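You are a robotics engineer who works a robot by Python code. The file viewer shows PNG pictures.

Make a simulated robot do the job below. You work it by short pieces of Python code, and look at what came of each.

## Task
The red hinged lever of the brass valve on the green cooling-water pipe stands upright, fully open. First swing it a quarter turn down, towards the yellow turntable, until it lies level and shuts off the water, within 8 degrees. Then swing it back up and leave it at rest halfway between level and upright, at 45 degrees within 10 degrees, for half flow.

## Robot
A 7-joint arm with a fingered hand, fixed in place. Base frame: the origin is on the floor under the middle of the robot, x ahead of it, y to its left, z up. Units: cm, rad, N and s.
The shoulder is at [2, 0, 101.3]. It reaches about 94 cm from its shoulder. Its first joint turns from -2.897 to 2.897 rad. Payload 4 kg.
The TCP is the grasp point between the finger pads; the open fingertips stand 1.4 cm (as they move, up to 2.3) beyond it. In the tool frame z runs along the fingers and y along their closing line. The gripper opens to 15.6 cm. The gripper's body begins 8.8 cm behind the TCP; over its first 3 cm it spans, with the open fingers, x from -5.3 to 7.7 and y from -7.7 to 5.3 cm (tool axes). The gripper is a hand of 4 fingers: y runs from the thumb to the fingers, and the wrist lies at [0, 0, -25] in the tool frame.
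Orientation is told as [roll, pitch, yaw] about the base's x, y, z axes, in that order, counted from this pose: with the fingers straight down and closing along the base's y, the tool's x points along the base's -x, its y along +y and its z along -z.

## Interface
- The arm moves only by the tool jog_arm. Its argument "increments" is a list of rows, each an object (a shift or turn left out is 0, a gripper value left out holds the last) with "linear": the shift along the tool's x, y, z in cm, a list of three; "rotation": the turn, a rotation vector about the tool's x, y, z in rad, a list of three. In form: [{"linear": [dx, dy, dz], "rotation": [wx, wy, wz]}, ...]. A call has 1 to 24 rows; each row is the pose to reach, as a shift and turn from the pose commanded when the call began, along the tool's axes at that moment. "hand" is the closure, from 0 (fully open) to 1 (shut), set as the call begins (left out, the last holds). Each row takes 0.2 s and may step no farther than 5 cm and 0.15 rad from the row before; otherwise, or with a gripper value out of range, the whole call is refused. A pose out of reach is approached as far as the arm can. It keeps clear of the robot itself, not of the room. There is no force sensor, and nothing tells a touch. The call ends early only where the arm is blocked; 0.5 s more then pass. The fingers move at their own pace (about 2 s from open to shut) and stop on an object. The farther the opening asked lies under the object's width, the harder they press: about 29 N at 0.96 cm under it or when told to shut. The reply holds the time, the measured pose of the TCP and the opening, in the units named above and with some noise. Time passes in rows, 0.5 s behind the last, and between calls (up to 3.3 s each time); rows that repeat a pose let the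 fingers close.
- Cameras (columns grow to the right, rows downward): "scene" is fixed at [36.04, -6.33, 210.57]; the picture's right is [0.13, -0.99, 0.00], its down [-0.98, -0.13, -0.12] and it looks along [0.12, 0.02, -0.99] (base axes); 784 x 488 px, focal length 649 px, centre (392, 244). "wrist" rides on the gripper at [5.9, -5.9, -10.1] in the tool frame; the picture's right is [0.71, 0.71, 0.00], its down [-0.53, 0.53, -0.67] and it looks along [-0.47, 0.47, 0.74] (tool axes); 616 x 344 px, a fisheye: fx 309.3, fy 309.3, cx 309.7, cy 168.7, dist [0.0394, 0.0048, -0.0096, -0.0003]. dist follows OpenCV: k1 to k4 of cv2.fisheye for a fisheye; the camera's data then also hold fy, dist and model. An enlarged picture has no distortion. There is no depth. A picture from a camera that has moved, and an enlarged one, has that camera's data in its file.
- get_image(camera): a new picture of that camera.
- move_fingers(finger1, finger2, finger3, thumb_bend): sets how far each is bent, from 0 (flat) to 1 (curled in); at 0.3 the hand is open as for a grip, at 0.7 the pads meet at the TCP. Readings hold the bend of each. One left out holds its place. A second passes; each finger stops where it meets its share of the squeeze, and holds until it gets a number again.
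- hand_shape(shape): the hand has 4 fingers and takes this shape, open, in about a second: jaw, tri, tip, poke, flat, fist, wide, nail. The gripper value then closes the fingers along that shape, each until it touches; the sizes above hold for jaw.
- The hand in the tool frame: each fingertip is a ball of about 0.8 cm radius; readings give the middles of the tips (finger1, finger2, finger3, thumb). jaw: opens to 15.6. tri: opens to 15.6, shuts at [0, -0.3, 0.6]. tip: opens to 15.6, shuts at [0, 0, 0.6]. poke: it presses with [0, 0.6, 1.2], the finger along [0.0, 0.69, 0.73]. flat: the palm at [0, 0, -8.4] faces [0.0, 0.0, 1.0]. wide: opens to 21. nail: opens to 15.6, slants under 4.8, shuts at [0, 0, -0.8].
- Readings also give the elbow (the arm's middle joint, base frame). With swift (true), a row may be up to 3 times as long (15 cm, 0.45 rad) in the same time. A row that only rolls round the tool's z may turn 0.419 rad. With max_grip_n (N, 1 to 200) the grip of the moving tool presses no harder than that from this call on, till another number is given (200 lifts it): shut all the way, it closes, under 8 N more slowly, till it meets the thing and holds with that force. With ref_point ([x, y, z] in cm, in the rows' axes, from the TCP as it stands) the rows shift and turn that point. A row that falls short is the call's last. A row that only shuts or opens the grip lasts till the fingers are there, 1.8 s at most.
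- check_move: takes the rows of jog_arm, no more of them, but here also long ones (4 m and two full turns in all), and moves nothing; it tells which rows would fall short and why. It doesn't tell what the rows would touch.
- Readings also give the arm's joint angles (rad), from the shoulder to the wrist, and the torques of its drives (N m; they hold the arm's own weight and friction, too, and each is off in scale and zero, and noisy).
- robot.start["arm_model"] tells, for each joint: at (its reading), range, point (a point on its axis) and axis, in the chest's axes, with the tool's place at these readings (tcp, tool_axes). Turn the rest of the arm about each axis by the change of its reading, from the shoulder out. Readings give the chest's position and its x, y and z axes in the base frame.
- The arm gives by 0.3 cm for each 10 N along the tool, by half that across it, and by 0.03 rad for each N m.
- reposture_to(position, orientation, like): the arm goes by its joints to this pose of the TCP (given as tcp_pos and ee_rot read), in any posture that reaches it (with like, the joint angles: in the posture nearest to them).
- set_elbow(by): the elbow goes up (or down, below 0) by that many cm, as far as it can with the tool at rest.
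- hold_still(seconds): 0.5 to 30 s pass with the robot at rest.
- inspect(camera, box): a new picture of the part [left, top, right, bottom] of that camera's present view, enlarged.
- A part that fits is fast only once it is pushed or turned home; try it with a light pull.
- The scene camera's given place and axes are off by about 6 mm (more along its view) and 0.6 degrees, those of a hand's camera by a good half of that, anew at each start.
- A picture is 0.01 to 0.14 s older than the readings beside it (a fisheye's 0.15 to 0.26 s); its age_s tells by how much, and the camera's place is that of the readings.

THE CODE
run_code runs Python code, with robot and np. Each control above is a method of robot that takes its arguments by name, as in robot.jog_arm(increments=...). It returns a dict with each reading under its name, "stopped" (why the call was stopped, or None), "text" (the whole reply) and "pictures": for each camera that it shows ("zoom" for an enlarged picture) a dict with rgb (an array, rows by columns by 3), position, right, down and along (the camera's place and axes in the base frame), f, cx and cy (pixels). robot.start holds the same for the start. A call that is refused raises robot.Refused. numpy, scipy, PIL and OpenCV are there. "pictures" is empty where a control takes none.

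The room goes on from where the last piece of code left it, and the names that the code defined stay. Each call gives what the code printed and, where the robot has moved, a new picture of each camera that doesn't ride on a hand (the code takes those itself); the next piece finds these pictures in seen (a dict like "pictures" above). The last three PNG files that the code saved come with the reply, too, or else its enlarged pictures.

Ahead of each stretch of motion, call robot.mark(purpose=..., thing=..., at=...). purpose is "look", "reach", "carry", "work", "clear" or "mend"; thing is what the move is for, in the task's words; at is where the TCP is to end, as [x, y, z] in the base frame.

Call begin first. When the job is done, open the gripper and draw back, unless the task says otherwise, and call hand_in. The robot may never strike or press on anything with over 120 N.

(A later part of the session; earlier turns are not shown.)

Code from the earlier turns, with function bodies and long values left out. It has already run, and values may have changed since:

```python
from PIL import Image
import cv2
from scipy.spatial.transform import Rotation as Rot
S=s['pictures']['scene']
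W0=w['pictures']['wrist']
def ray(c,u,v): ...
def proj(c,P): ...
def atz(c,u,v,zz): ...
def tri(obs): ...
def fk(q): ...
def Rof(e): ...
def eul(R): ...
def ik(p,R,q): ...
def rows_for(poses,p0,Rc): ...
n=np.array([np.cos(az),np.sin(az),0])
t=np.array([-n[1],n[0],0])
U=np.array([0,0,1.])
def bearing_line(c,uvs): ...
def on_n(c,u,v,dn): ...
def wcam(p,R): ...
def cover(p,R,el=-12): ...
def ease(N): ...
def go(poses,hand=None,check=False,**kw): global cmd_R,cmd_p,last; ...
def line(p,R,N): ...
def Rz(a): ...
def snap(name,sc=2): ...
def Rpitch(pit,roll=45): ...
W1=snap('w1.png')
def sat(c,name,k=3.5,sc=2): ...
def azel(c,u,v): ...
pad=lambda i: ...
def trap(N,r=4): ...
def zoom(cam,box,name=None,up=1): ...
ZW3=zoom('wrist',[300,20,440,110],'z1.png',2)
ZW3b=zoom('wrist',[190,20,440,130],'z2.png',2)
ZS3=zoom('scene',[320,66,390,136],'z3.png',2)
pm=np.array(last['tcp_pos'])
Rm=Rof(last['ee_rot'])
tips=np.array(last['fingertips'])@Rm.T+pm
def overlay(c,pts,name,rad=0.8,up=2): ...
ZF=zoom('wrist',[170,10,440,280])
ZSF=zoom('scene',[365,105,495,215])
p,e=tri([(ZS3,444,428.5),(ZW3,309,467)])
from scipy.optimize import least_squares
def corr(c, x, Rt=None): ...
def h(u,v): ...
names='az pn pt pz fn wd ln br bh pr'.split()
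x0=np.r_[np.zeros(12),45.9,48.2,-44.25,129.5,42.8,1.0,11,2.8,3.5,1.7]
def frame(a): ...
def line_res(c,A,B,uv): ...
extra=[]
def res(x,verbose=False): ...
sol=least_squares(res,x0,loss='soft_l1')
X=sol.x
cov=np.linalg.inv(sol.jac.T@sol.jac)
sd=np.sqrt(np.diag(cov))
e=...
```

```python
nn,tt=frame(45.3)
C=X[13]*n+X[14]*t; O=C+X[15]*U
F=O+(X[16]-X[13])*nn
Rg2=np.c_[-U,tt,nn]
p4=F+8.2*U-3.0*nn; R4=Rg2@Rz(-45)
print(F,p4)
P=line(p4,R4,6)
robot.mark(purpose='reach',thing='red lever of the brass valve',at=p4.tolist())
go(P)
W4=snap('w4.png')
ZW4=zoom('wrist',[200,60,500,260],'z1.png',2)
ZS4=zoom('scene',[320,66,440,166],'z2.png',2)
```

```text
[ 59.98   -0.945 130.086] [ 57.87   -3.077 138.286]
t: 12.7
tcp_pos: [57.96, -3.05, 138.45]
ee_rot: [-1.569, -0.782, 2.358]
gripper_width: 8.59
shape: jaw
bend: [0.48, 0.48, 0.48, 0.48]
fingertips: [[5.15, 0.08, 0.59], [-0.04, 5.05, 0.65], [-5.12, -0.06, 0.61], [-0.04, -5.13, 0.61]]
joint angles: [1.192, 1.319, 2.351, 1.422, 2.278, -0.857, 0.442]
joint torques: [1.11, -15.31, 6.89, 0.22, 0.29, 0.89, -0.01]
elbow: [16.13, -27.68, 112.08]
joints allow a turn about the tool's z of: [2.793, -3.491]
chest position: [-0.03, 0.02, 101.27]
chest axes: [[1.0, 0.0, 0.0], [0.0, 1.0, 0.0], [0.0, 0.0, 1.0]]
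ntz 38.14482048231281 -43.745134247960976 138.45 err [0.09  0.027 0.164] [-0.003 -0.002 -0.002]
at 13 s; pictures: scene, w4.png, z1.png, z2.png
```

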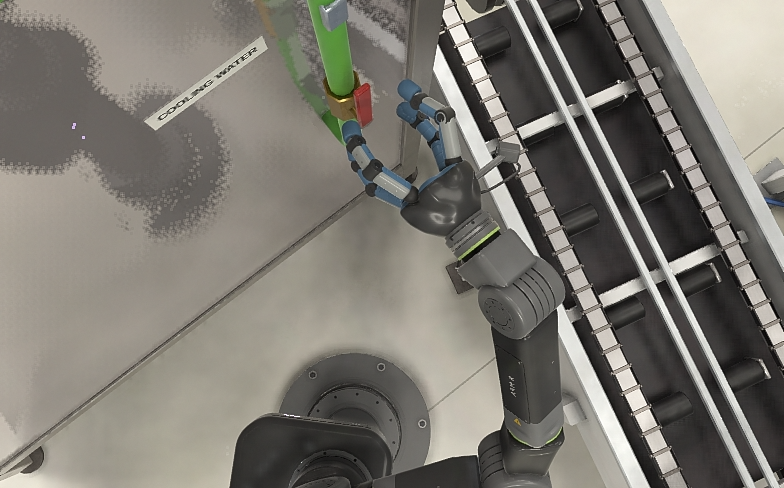

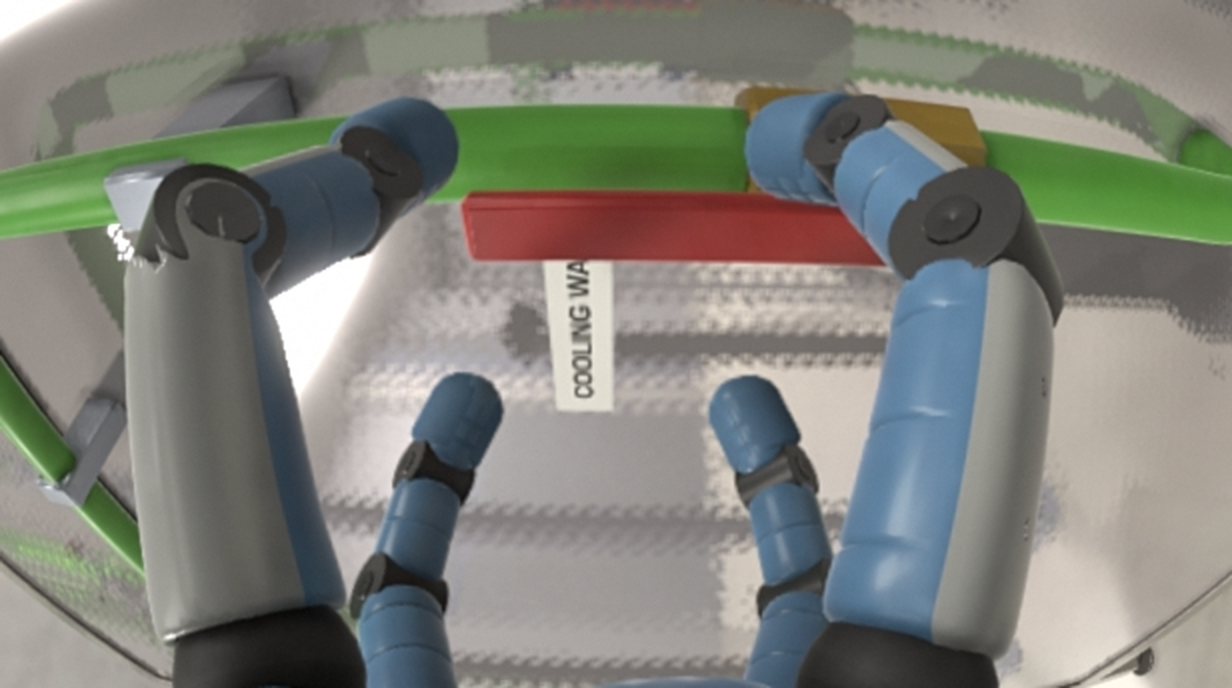

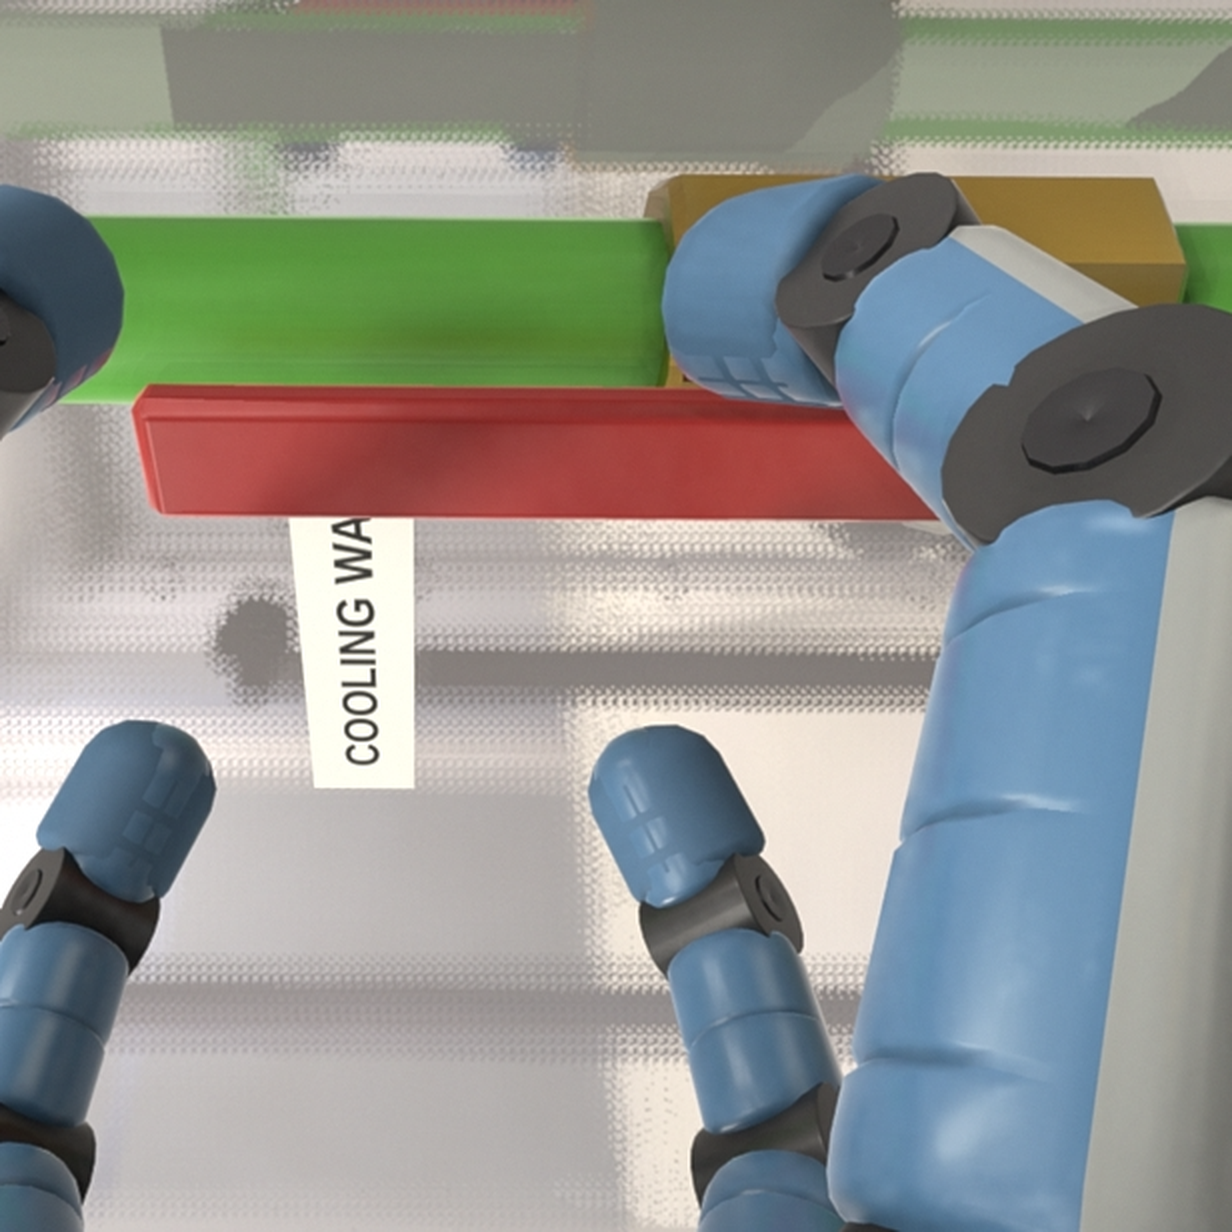

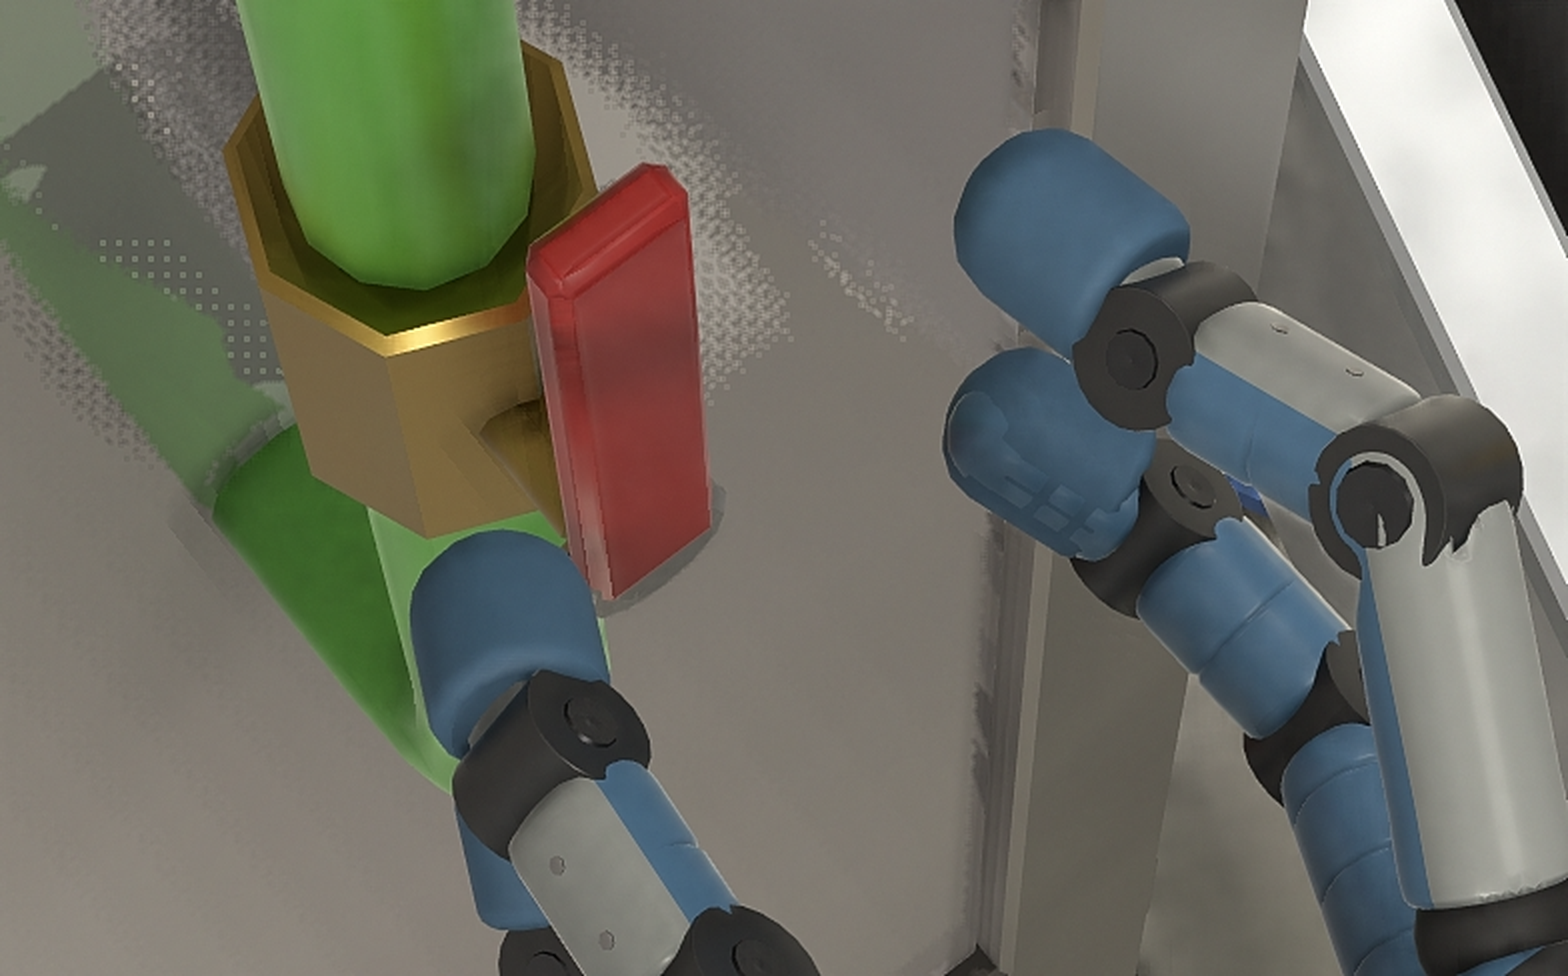

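```python
pm4=np.array(last['tcp_pos']);Rm4=Rof(last['ee_rot']); tips4=np.array(last['fingertips'])@Rm4.T+pm4
x0=np.r_[X[:22],0.2,0.15]   # lever foot offset, lever end offset spare
def res2(x,verbose=False):
    xw,xs=x[:6],x[6:12]; a,pn,pt,pz,fn,wd,ln,br,bh,pr,fo=x[12:23]
    nn,tt=frame(a); C=pn*n+pt*t; O=C+pz*U; F=O+(fn-pn)*nn
    r=[xw[:3]/0.3,xw[3:]/0.005,xs[:3]/np.array([0.5,0.5,0.9]),xs[3:]/0.009,[x[23]]]
    zf,zsf,zw,zs,z4,zs4=corr(ZF,xw),corr(ZSF,xs),corr(ZW3,xw),corr(ZS3,xs),corr(ZW4,xw),corr(ZS4,xs)
    for T,uv in zip(tips,[(1012,347),(893,886),(335,882),(197,340)]): r.append((proj(zf,T)[0]-h(*uv))/4)
    for T,uv in zip(tips[[0,2,3]],[(802,358),(377,560),(845,208)]): r.append((proj(zsf,T)[0]-h(*uv))/6)
    for T,uv in zip(tips4[[0,2,3]],[(1022,428),(500,617),(1043,216)]): r.append((proj(zs4,T)[0]-h(*uv))/7)
    Fb=F+fo*U
    r.append((proj(zs,Fb+wd*tt)[0]-h(888,857))/2); r.append((proj(zs,Fb-wd*tt)[0]-h(1027,752))/2)
    r.append((proj(zs,F+wd*tt+ln*U)[0]-h(833,425))/2); r.append((proj(zs,F-wd*tt+ln*U)[0]-h(995,298))/3)
    r.append((proj(zw,Fb+wd*tt)[0]-h(618,932))/2)
    r.append([line_res(zw,F-wd*tt,F-wd*tt+U,h(*uv))/0.002 for uv in [(10,757),(580,755)]])
    r.append([line_res(zw,F+wd*tt,F+wd*tt+U,h(10,934))/0.002])
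    r.append((proj(z4,F-wd*tt+ln*U)[0]-h(149,420))/1.5); r.append((proj(z4,F+wd*tt+ln*U)[0]-h(166,511))/1.5)
    r.append([line_res(z4,F-wd*tt,F-wd*tt+U,h(840,426))/0.003,line_res(z4,F+wd*tt,F+wd*tt+U,h(930,517))/0.003])
    V=lambda k,s_: O+br*(-nn*np.cos(k*np.pi/4)+tt*np.sin(k*np.pi/4))+s_*bh*U
    for k,s_,uv in [(1,1,(566,511)),(2,1,(386,412)),(3,1,(331,217)),(-2,1,(817,88)),(1,-1,(625,769)),(2,-1,(458,680))]:
        r.append((proj(zs,V(k,s_))[0]-h(*uv))/2)
    for k,s_,uv in [(-2,1,(188,343)),(-1,1,(190,488)),(-2,-1,(1023,344))]: r.append((proj(zw,V(k,s_))[0]-h(*uv))/2.5)
    for k,s_,uv in [(-2,1,(678,176)),(-2,-1,(1153,179)),(-1,-1,(1186,264))]: r.append((proj(z4,V(k,s_))[0]-h(*uv))/1.5)
    def sil(c,uv,sig):
        o,d=ray(c,*uv); d2=d[:2]/np.linalg.norm(d[:2]); e=C[:2]-o[:2]; return (abs(d2[0]*e[1]-d2[1]*e[0])-pr)/sig
    w0,w1_=corr(W0,xw),corr(W1,xw)
    r.append([sil(w0,uv,0.12) for uv in [(264,340),(306.5,340),(268,290),(307,290)]])
    r.append([sil(w1_,uv,0.12) for uv in [(274.5,335),(314.5,335),(277.5,250),(314.5,250)]])
    r.append([sil(zw,h(*uv),0.05) for uv in [(10,430),(1220,431)]])
    r.append([sil(z4,h(*uv),0.05) for uv in [(100,216),(1220,224),(80,403)]])
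    r.append([sil(zs,h(*uv),0.06) for uv in [(351,0),(747,0),(597,970),(881,950)]])
    sc=corr(S,xs); A=atz(sc,20,458,10);B=atz(sc,335,212,10)
    r.append([(np.degrees(np.arctan2(*(B-A)[[1,0]]))+90-a)/0.3])
    if verbose: print([np.round(q,1).tolist() for q in r])
    return np.concatenate([np.ravel(q) for q in r])
sol=least_squares(res2,x0,loss='soft_l1'); X=sol.x
sd=np.sqrt(np.diag(np.linalg.inv(sol.jac.T@sol.jac)))
print(X[:6],X[6:12]); 
for k,v,e in zip(names+['fo'],X[12:],sd[12:]): print(k,round(v,2),round(e,2))
res2(X,True)
nn,tt=frame(X[12]); C=X[13]*n+X[14]*t; O=C+X[15]*U; F=O+(X[16]-X[13])*nn; Rg2=np.c_[-U,tt,nn]
# thickness from the back edge in the wrist view
z4=corr(ZW4,X[:6]); o,d=ray(z4,*h(400,386)); 
for hw in (0.8,0.9,1.0):
    P_=o+d*((F-hw*tt-o)@tt)/(d@tt); print('back edge depth',hw,(P_-F)@nn)
print('F',F,'tcp rel',(pm4-F)@np.c_[nn,tt,U])
def lever_pose(ang,rad=8.2,dep=0.0):
    Q=Rot.from_rotvec(nn*np.radians(ang)).as_matrix()
    return F+Q@(rad*U)+dep*nn, Q@Rg2@Rz(-45)
print(go([lever_pose(a) for a in np.linspace(0,92,20)],check=True))
```

```text
[ 0.34  -0.082 -0.041 -0.006  0.002 -0.006] [ 0.066  0.044  0.912 -0.009  0.006  0.001]
az 45.36 0.35
pn 46.09 0.13
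pt -43.68 0.06
pz 130.08 0.1
fn 41.21 0.09
wd 0.78 0.02
ln 11.57 0.11
br 2.36 0.03
bh 3.71 0.05
pr 1.55 0.02
fo 0.11 0.05
[[1.1, -0.3, -0.1], [-1.3, 0.4, -1.3], [0.1, 0.1, 1.0], [-1.0, 0.7, 0.1], [0.0], [-0.1, 1.7], [-1.2, -0.8], [-0.6, -0.5], [0.4, 1.7], [0.2, 0.9], [1.7, 0.1], [-0.3, 0.6], [-0.3, -0.4], [1.3, -1.4], [-0.8, -0.6], [0.8, -0.4], [0.1, -0.0], [0.2, -0.4], [-0.5, 1.0], [0.1, 1.1], [-0.7, 0.7], [-0.7], [-0.1, -0.9], [0.0, 0.6], [-1.3, 0.0], [-0.1, -0.0], [-0.3, -0.0], [-0.0, 0.3], [-0.5, 0.1], [-0.2, 0.3], [0.2, -0.2], [-0.6, 0.3], [-0.5, 0.7], [-2.2, 1.9], [2.9, -0.8], [0.5, -0.7], [0.5, -0.5], [-1.2, 0.1, -1.1, 0.1], [1.6, -1.2, 1.8, -1.1], [-0.5, 1.6], [-0.4, -0.6, -0.1], [0.3, 0.3, 0.3, 0.3], [1.3]]
back edge depth 0.8 0.8619166061821422
back edge depth 0.9 0.6781825608021482
back edge depth 1.0 0.49444851542213897
F [ 60.01   -0.772 130.078] tcp rel [-3.061 -0.142  8.372]
every row is in reach
fingertips at the last pose, as now bent (base frame): [[63.6, -3.4, 126.4], [63.8, -3.6, 133.6], [68.9, -8.6, 133.4], [68.7, -8.5, 126.1]]
at 13 s; pictures: scene
```

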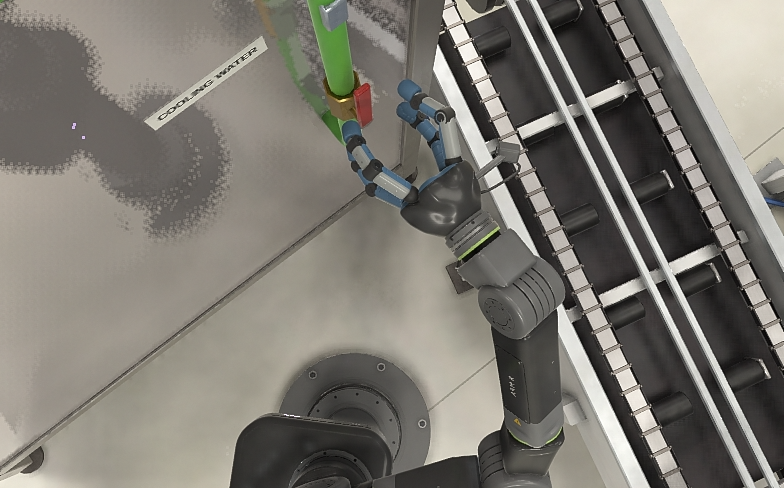

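```python
DEP=0.1
pg,Rgr=lever_pose(0,dep=DEP)
robot.mark(purpose='reach',thing='red lever of the brass valve',at=pg.tolist())
go(line(pg,Rgr,5),hand=0.58)
go([(pg,Rgr)],hand=1.0)
W5=snap('w5.png')
ZW5=zoom('wrist',[200,70,440,270],'z1.png',2)
ZS5=zoom('scene',[320,56,420,146],'z2.png',2)
```

```text
t: 14.2
tcp_pos: [60.03, -0.53, 138.28]
ee_rot: [-1.569, -0.782, 2.358]
gripper_width: 6.41
shape: jaw
bend: [0.53, 0.53, 0.53, 0.53]
fingertips: [[3.99, 0.03, 0.58], [-0.06, 4.03, 0.63], [-4.06, 0.08, 0.65], [0.04, -4.06, 0.72]]
joint angles: [1.129, 1.29, 2.311, 1.388, 2.255, -0.817, 0.449]
joint torques: [0.54, -15.13, 7.05, -0.72, 0.31, 0.82, -0.07]
elbow: [17.71, -26.67, 112.59]
joints allow a turn about the tool's z of: [2.793, -3.491]
chest position: [-0.03, 0.02, 101.27]
chest axes: [[1.0, 0.0, 0.0], [0.0, 1.0, 0.0], [0.0, 0.0, 1.0]]
ntz 41.39503824162214 -43.47795543691815 138.28 err [-0.05   0.171  0.002] [-0.003 -0.002 -0.003]
t: 16.4
tcp_pos: [60.41, -0.58, 138.29]
ee_rot: [-1.57, -0.79, 2.36]
gripper_width: 2.99
shape: jaw
bend: [0.7, 0.68, 0.68, 0.62]
fingertips: [[1.22, -0.81, 0.12], [-0.64, 1.46, 0.29], [-1.49, 0.61, 0.29], [0.01, -1.94, 0.35]]
joint angles: [1.124, 1.288, 2.307, 1.382, 2.255, -0.813, 0.454]
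joint torques: [1.89, -15.56, 8.44, 0.8, 0.77, 0.03, -0.24]
elbow: [17.48, -26.52, 112.67]
joints allow a turn about the tool's z of: [2.793, -3.491]
chest position: [-0.01, 0.02, 101.27]
chest axes: [[1.0, 0.0, -0.0002], [0.0, 1.0, 0.0], [0.0002, 0.0, 1.0]]
ntz 41.62357878943906 -43.785639069897776 138.29 err [0.33  0.121 0.012] [ 0.003  0.004 -0.002]
at 16 s; pictures: scene, w5.png, z1.png, z2.png
```

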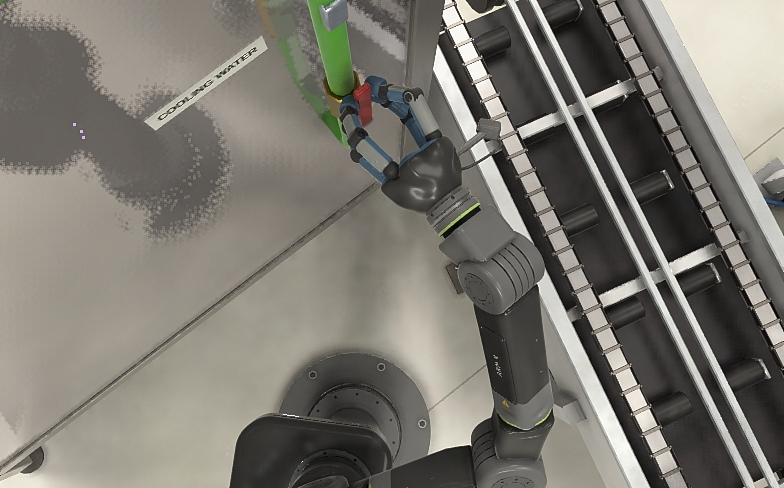

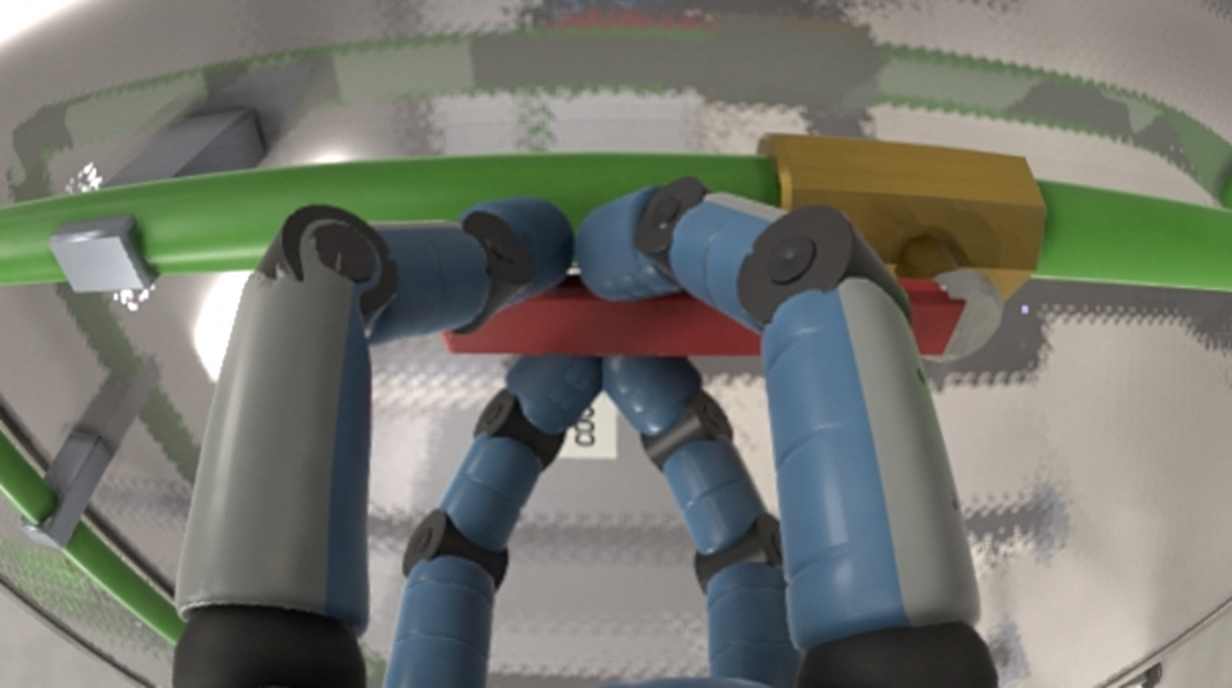

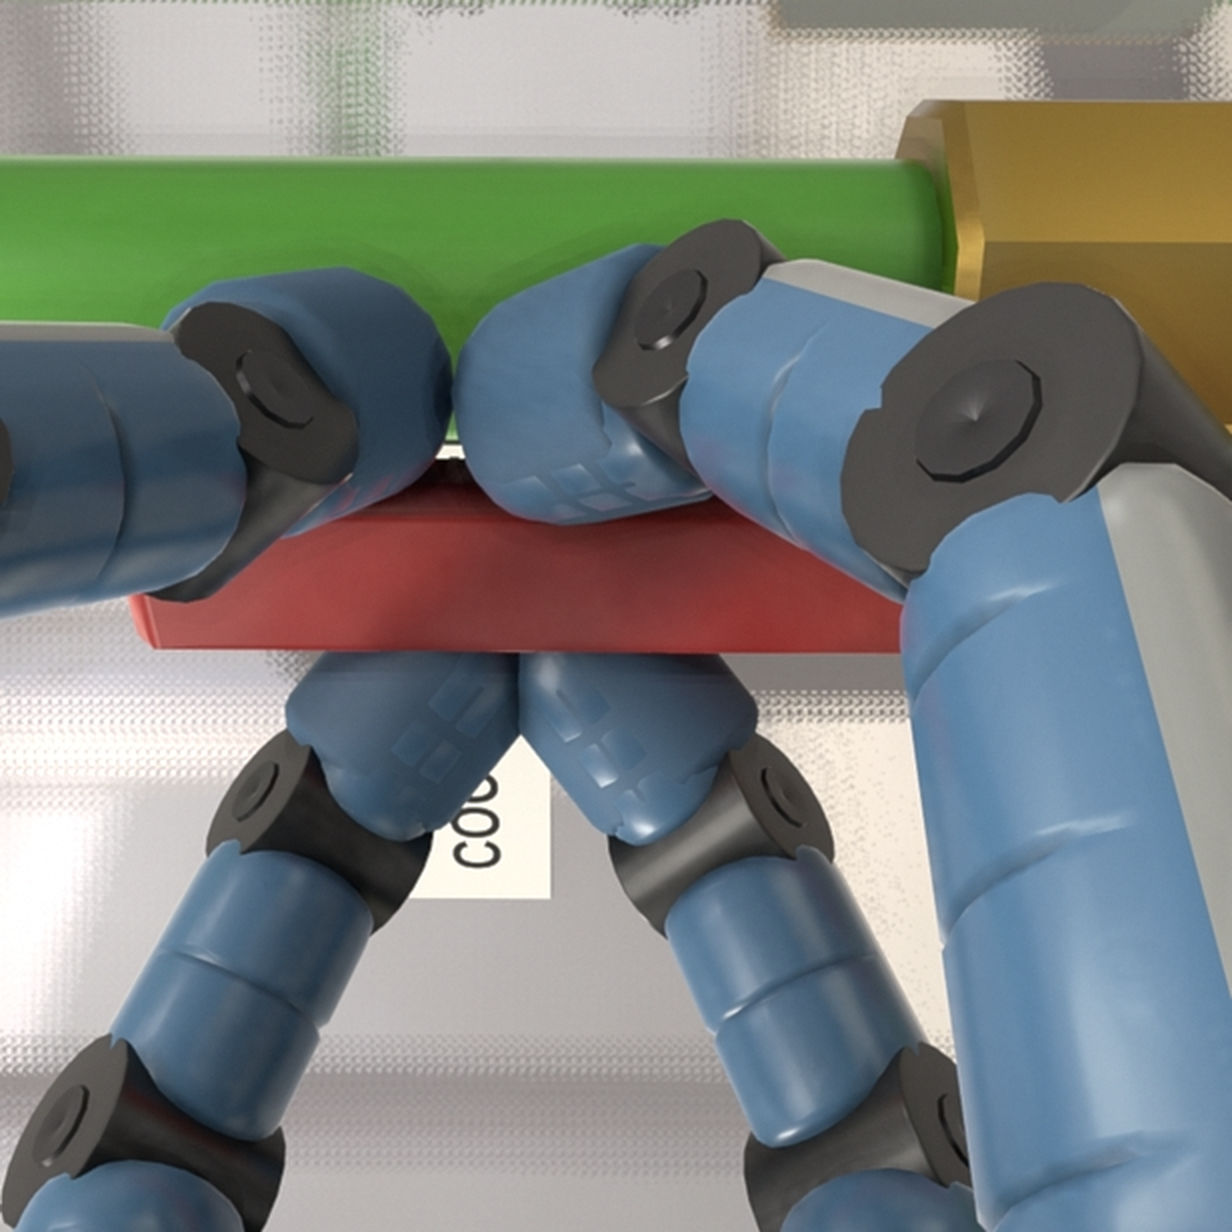

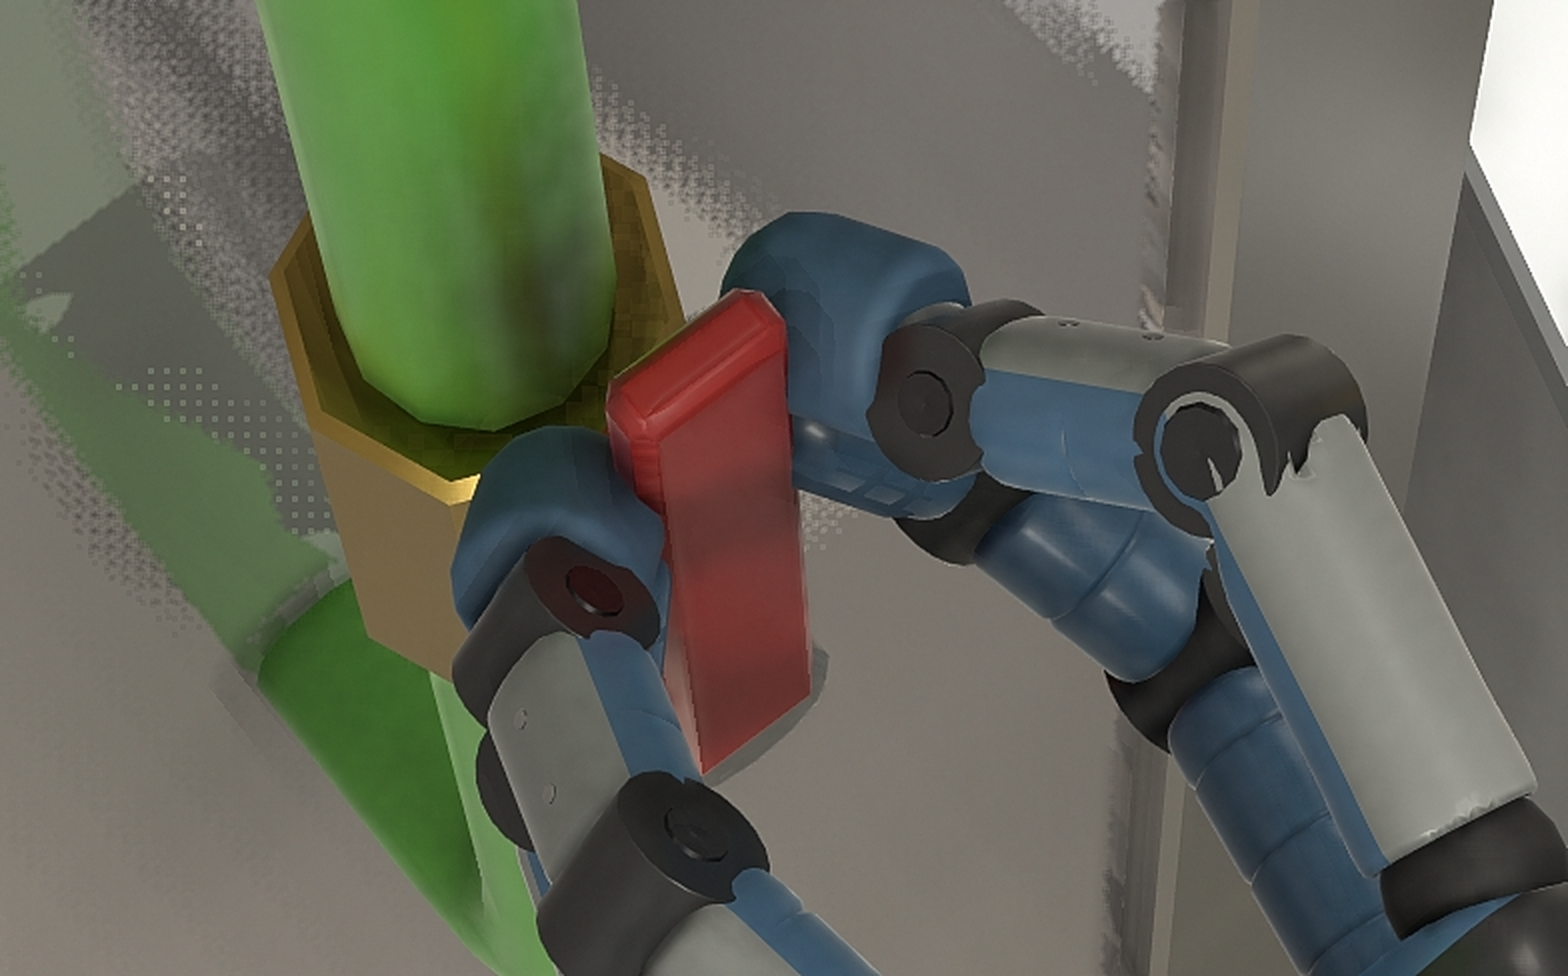

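```python
P=[lever_pose(90*f,dep=DEP) for f in trap(20,3)]
robot.mark(purpose='work',thing='red lever of the brass valve',at=P[-1][0].tolist())
go(P)
W6=snap('w6.png')
ZW6=zoom('wrist',[200,40,540,270],'z1.png',2)
ZS6=zoom('scene',[325,50,465,160],'z2.png',2)
```

```text
t: 21.0
tcp_pos: [66.13, -6.45, 130.61]
ee_rot: [1.584, -0.781, -0.789]
gripper_width: 2.96
shape: jaw
bend: [0.7, 0.67, 0.68, 0.63]
fingertips: [[1.14, -0.8, 0.18], [-0.47, 1.66, 0.32], [-1.6, 0.65, 0.35], [0.06, -1.82, 0.31]]
joint angles: [1.136, 1.351, 2.115, 1.269, 2.52, -0.785, 1.658]
joint torques: [0.39, -14.36, 4.27, 3.3, 0.2, -2.83, -0.22]
elbow: [18.12, -27.15, 110.38]
joints allow a turn about the tool's z of: [1.396, -4.887]
chest position: [-0.02, 0.02, 101.27]
chest axes: [[1.0, 0.0, -0.0001], [0.0, 1.0, 0.0], [0.0001, 0.0, 1.0]]
ntz 41.388798618077175 -51.9783296091001 130.61 err [0.216 0.013 0.532] [ 0.01  -0.003 -0.001]
at 21 s; pictures: scene, w6.png, z1.png, z2.png
```

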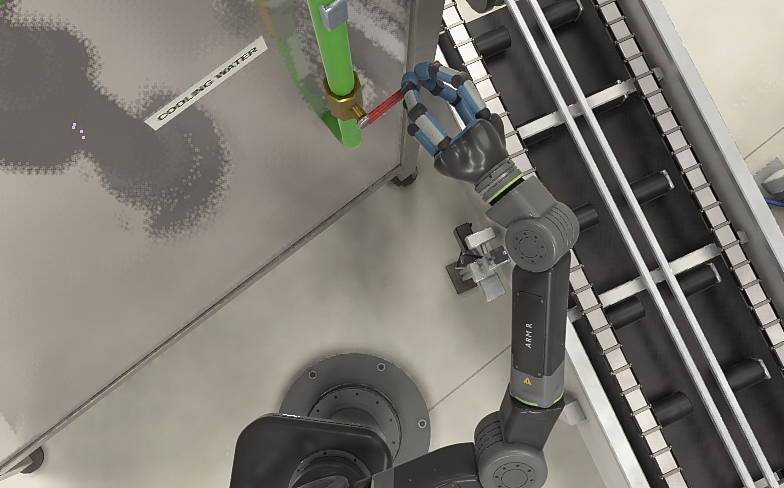

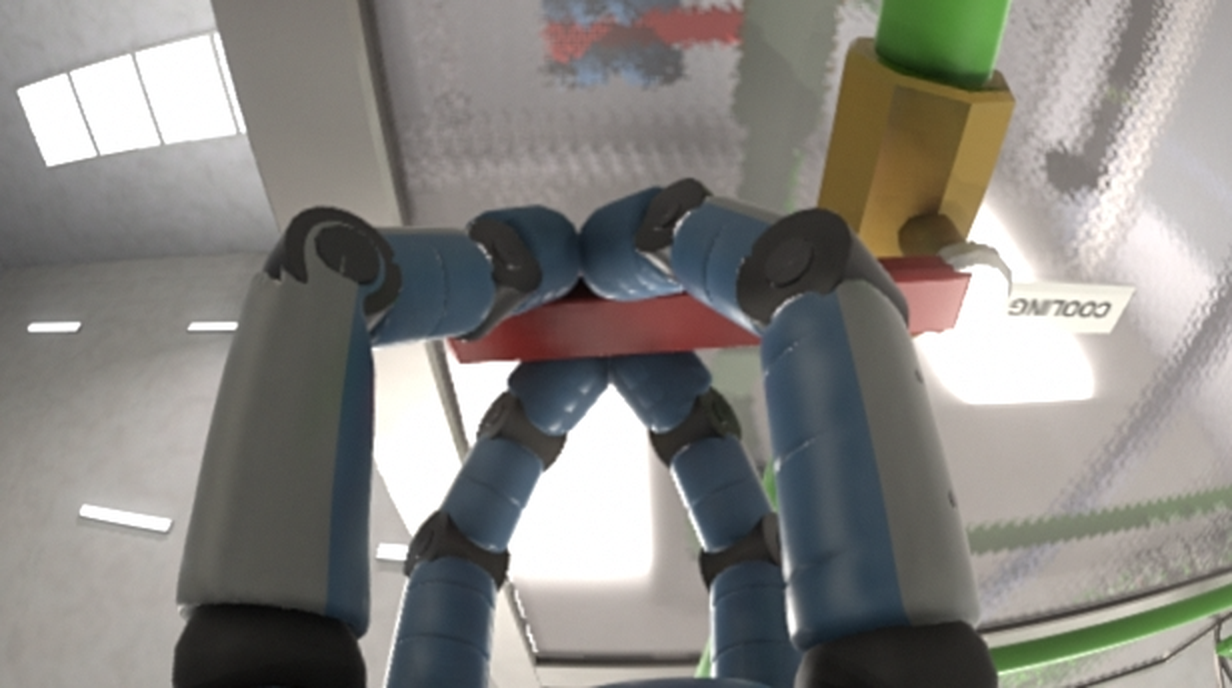

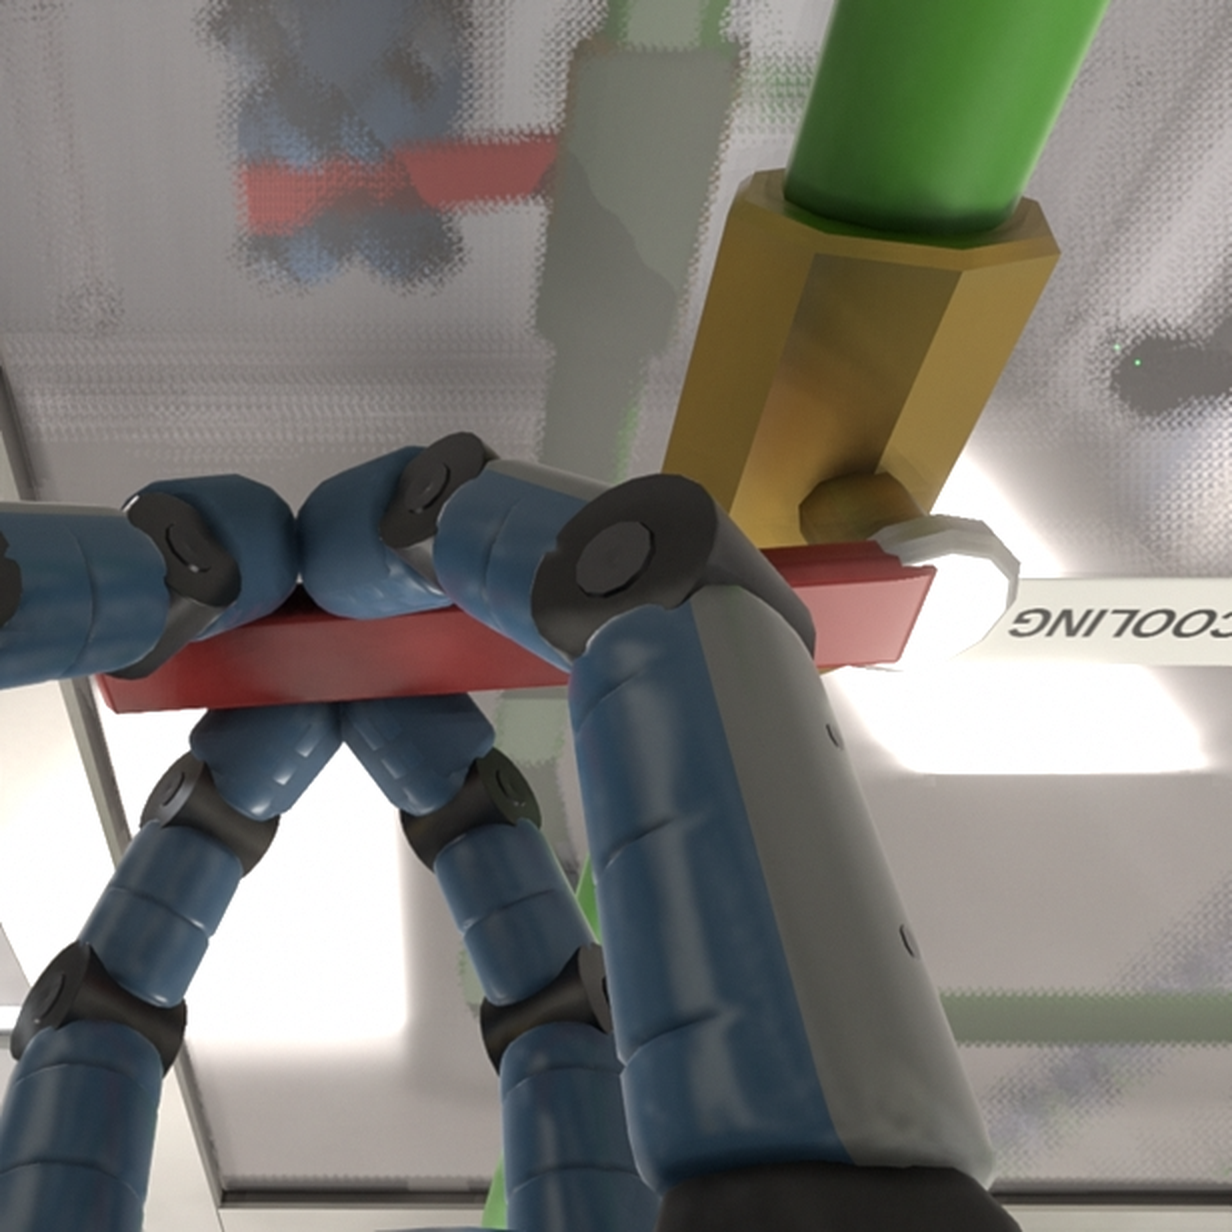

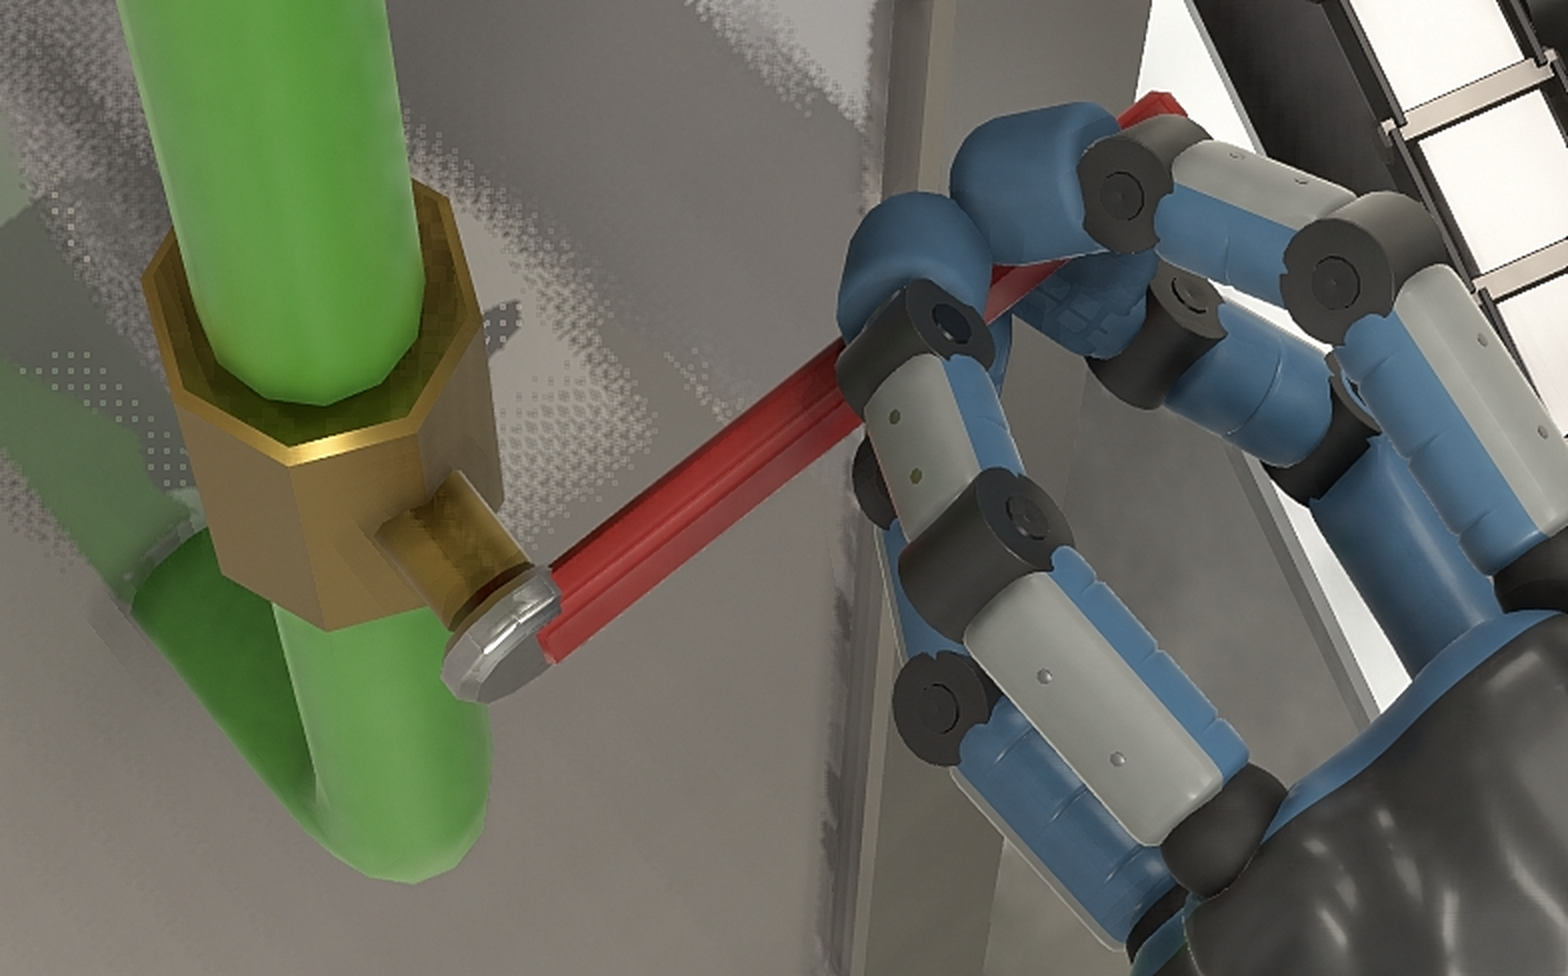

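```python
def on_face(c,uv):
    o,d=ray(c,*uv); P_=o+d*((F-o)@nn)/(d@nn); return np.array([-(P_-F)@tt,(P_-F)[2]])
def ang(c,a,b):
    A,B=on_face(c,a),on_face(c,b); d=B-A; return A,B,np.degrees(np.arctan2(d[0],d[1]))
z6=corr(ZW6,X[:6])
print('upper edge',ang(z6,h(900,662),h(119,712)))
print('lower edge',ang(z6,h(930,577),h(300,622)))
o=ray(z6,*h(1015,578)); 
print('label edge (should be level)',ang(z6,h(1230,578),h(1030,578))[2])
print('upright ref',ang(corr(ZW5,X[:6]),h(895,652),h(160,648)))
```

```text
upper edge (array([0.355, 0.772]), array([11.688,  1.834]), np.float64(84.64366144478352))
lower edge (array([ 0.574, -0.735]), array([8.894, 0.067]), np.float64(84.49564811447736))
label edge (should be level) 89.77031625397409
upright ref (array([-0.871,  4.716]), array([-0.836, 11.5  ]), np.float64(0.2964886971461912))
at 21 s; pictures: none, as the robot has not moved
```

```python
P=[lever_pose(a,dep=DEP) for a in (91.5,93.5,94.5)]
robot.mark(purpose='work',thing='red lever of the brass valve',at=P[-1][0].tolist())
go(P)
ZW7=zoom('wrist',[200,40,540,270],'z1.png',2)
```

```text
t: 22.2
tcp_pos: [66.1, -6.44, 129.99]
ee_rot: [1.585, -0.702, -0.792]
gripper_width: 2.95
shape: jaw
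bend: [0.7, 0.67, 0.68, 0.63]
fingertips: [[1.14, -0.8, 0.18], [-0.47, 1.66, 0.32], [-1.6, 0.65, 0.35], [0.06, -1.82, 0.31]]
joint angles: [1.15, 1.356, 2.098, 1.293, 2.538, -0.764, 1.726]
joint torques: [-0.1, -15.07, 5.29, 4.27, 0.6, -3.19, -0.15]
elbow: [17.55, -27.44, 110.15]
joints allow a turn about the tool's z of: [1.396, -4.887]
chest position: [-0.01, 0.01, 101.27]
chest axes: [[1.0, 0.0, -0.0002], [0.0, 1.0, 0.0001], [0.0002, -0.0001, 1.0]]
ntz 41.37510249715704 -51.949826692201285 129.99 err [0.204 0.005 0.556] [ 0.011 -0.004 -0.004]
at 22 s; pictures: scene, z1.png
```

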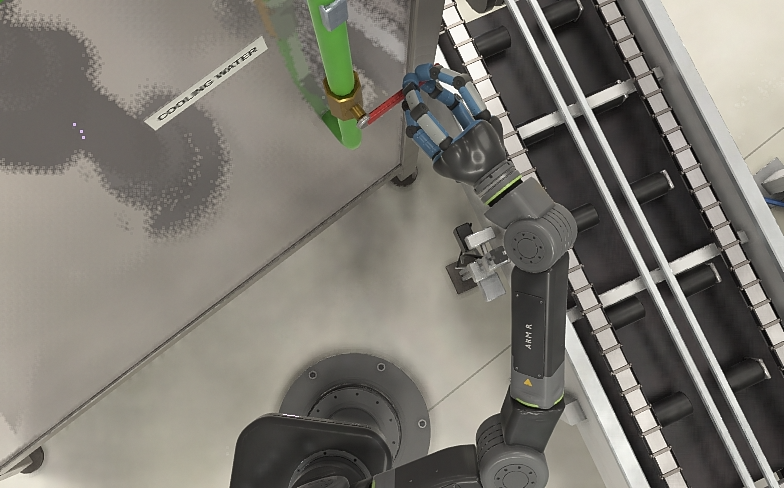

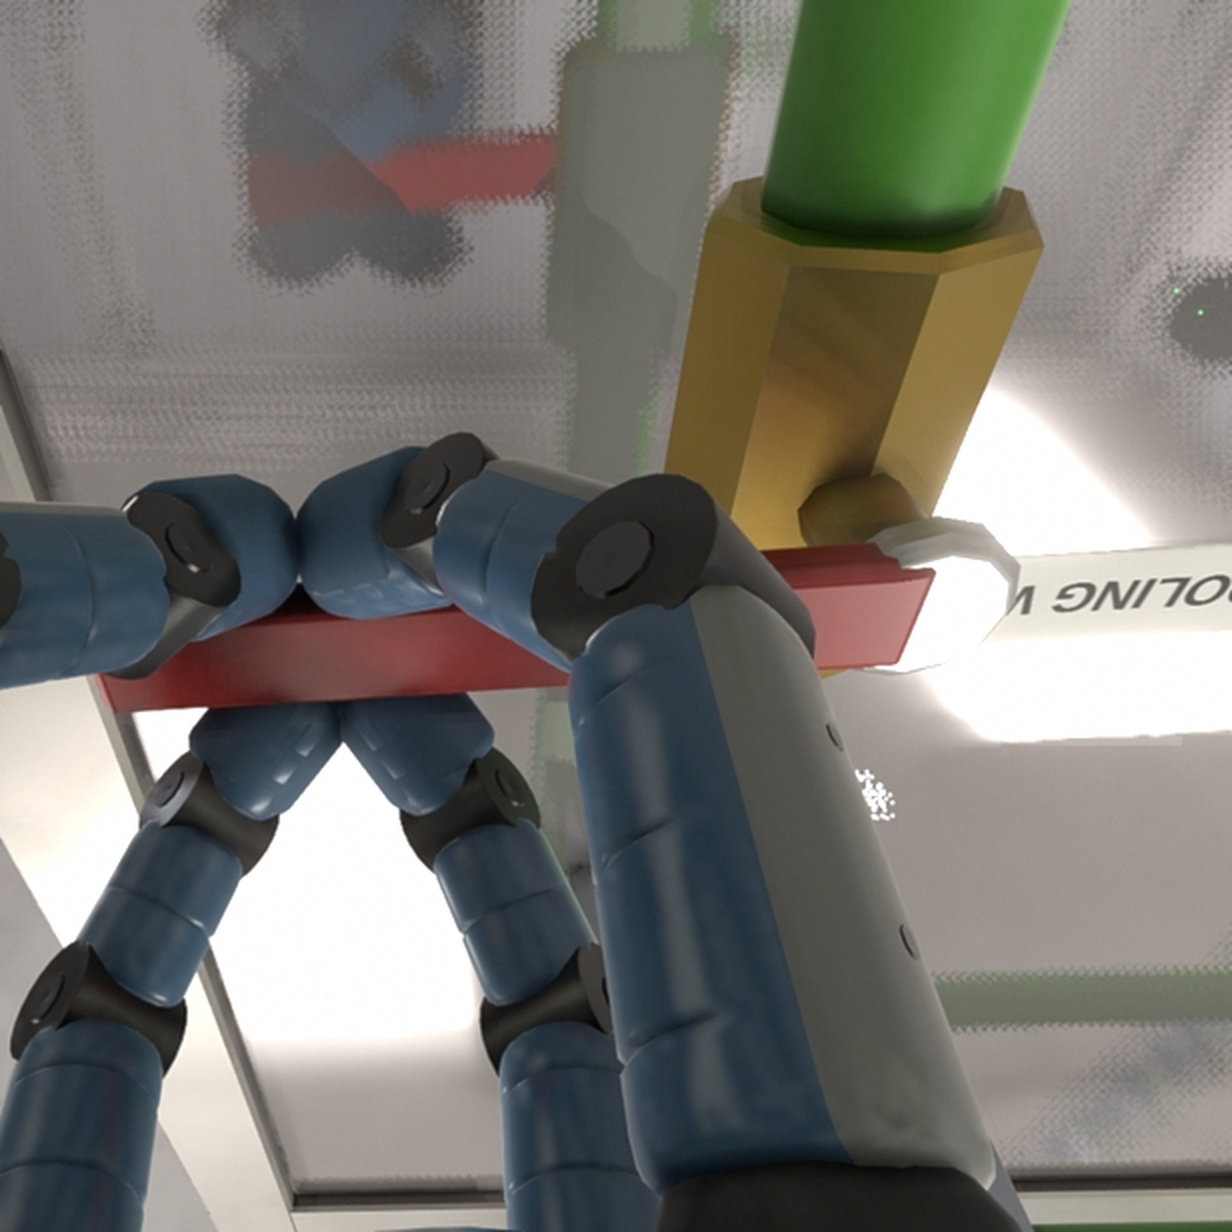

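```python
a7=ang(corr(ZW7,X[:6]),h(900,664),h(118,712)); print(a7)
if abs(a7[2]-90)<3:
    P=[lever_pose(94.5+(40-94.5)*f,dep=DEP) for f in trap(14,3)]
    robot.mark(purpose='work',thing='red lever of the brass valve',at=P[-1][0].tolist())
    go(P)
    ZW8=zoom('wrist',[200,40,540,270],'z1.png',2)
    ZS8=zoom('scene',[325,40,465,150],'z2.png',2)
```

```text
(array([0.277, 0.816]), array([11.772,  0.932]), np.float64(89.42422028584141))
t: 25.6
tcp_pos: [64.03, -4.42, 136.3]
ee_rot: [-1.559, -1.501, 2.35]
gripper_width: 3.02
shape: jaw
bend: [0.7, 0.68, 0.67, 0.62]
fingertips: [[1.29, -0.7, 0.23], [-0.58, 1.48, 0.32], [-1.61, 0.48, 0.31], [-0.01, -1.85, 0.3]]
joint angles: [1.07, 1.314, 2.264, 1.227, 2.323, -0.869, 0.993]
joint torques: [1.19, -17.92, 9.5, 2.42, 1.02, -0.03, -0.52]
elbow: [19.7, -25.83, 111.83]
joints allow a turn about the tool's z of: [2.269, -4.014]
chest position: [-0.0, 0.02, 101.27]
chest axes: [[1.0, 0.0, -0.0003], [0.0, 1.0, 0.0], [0.0003, 0.0, 1.0]]
ntz 41.38517812969259 -49.05756140671501 136.3 err [ 0.2   -0.015 -0.059] [ 0.012  0.013 -0.001]
at 26 s; pictures: scene, z1.png, z2.png
```

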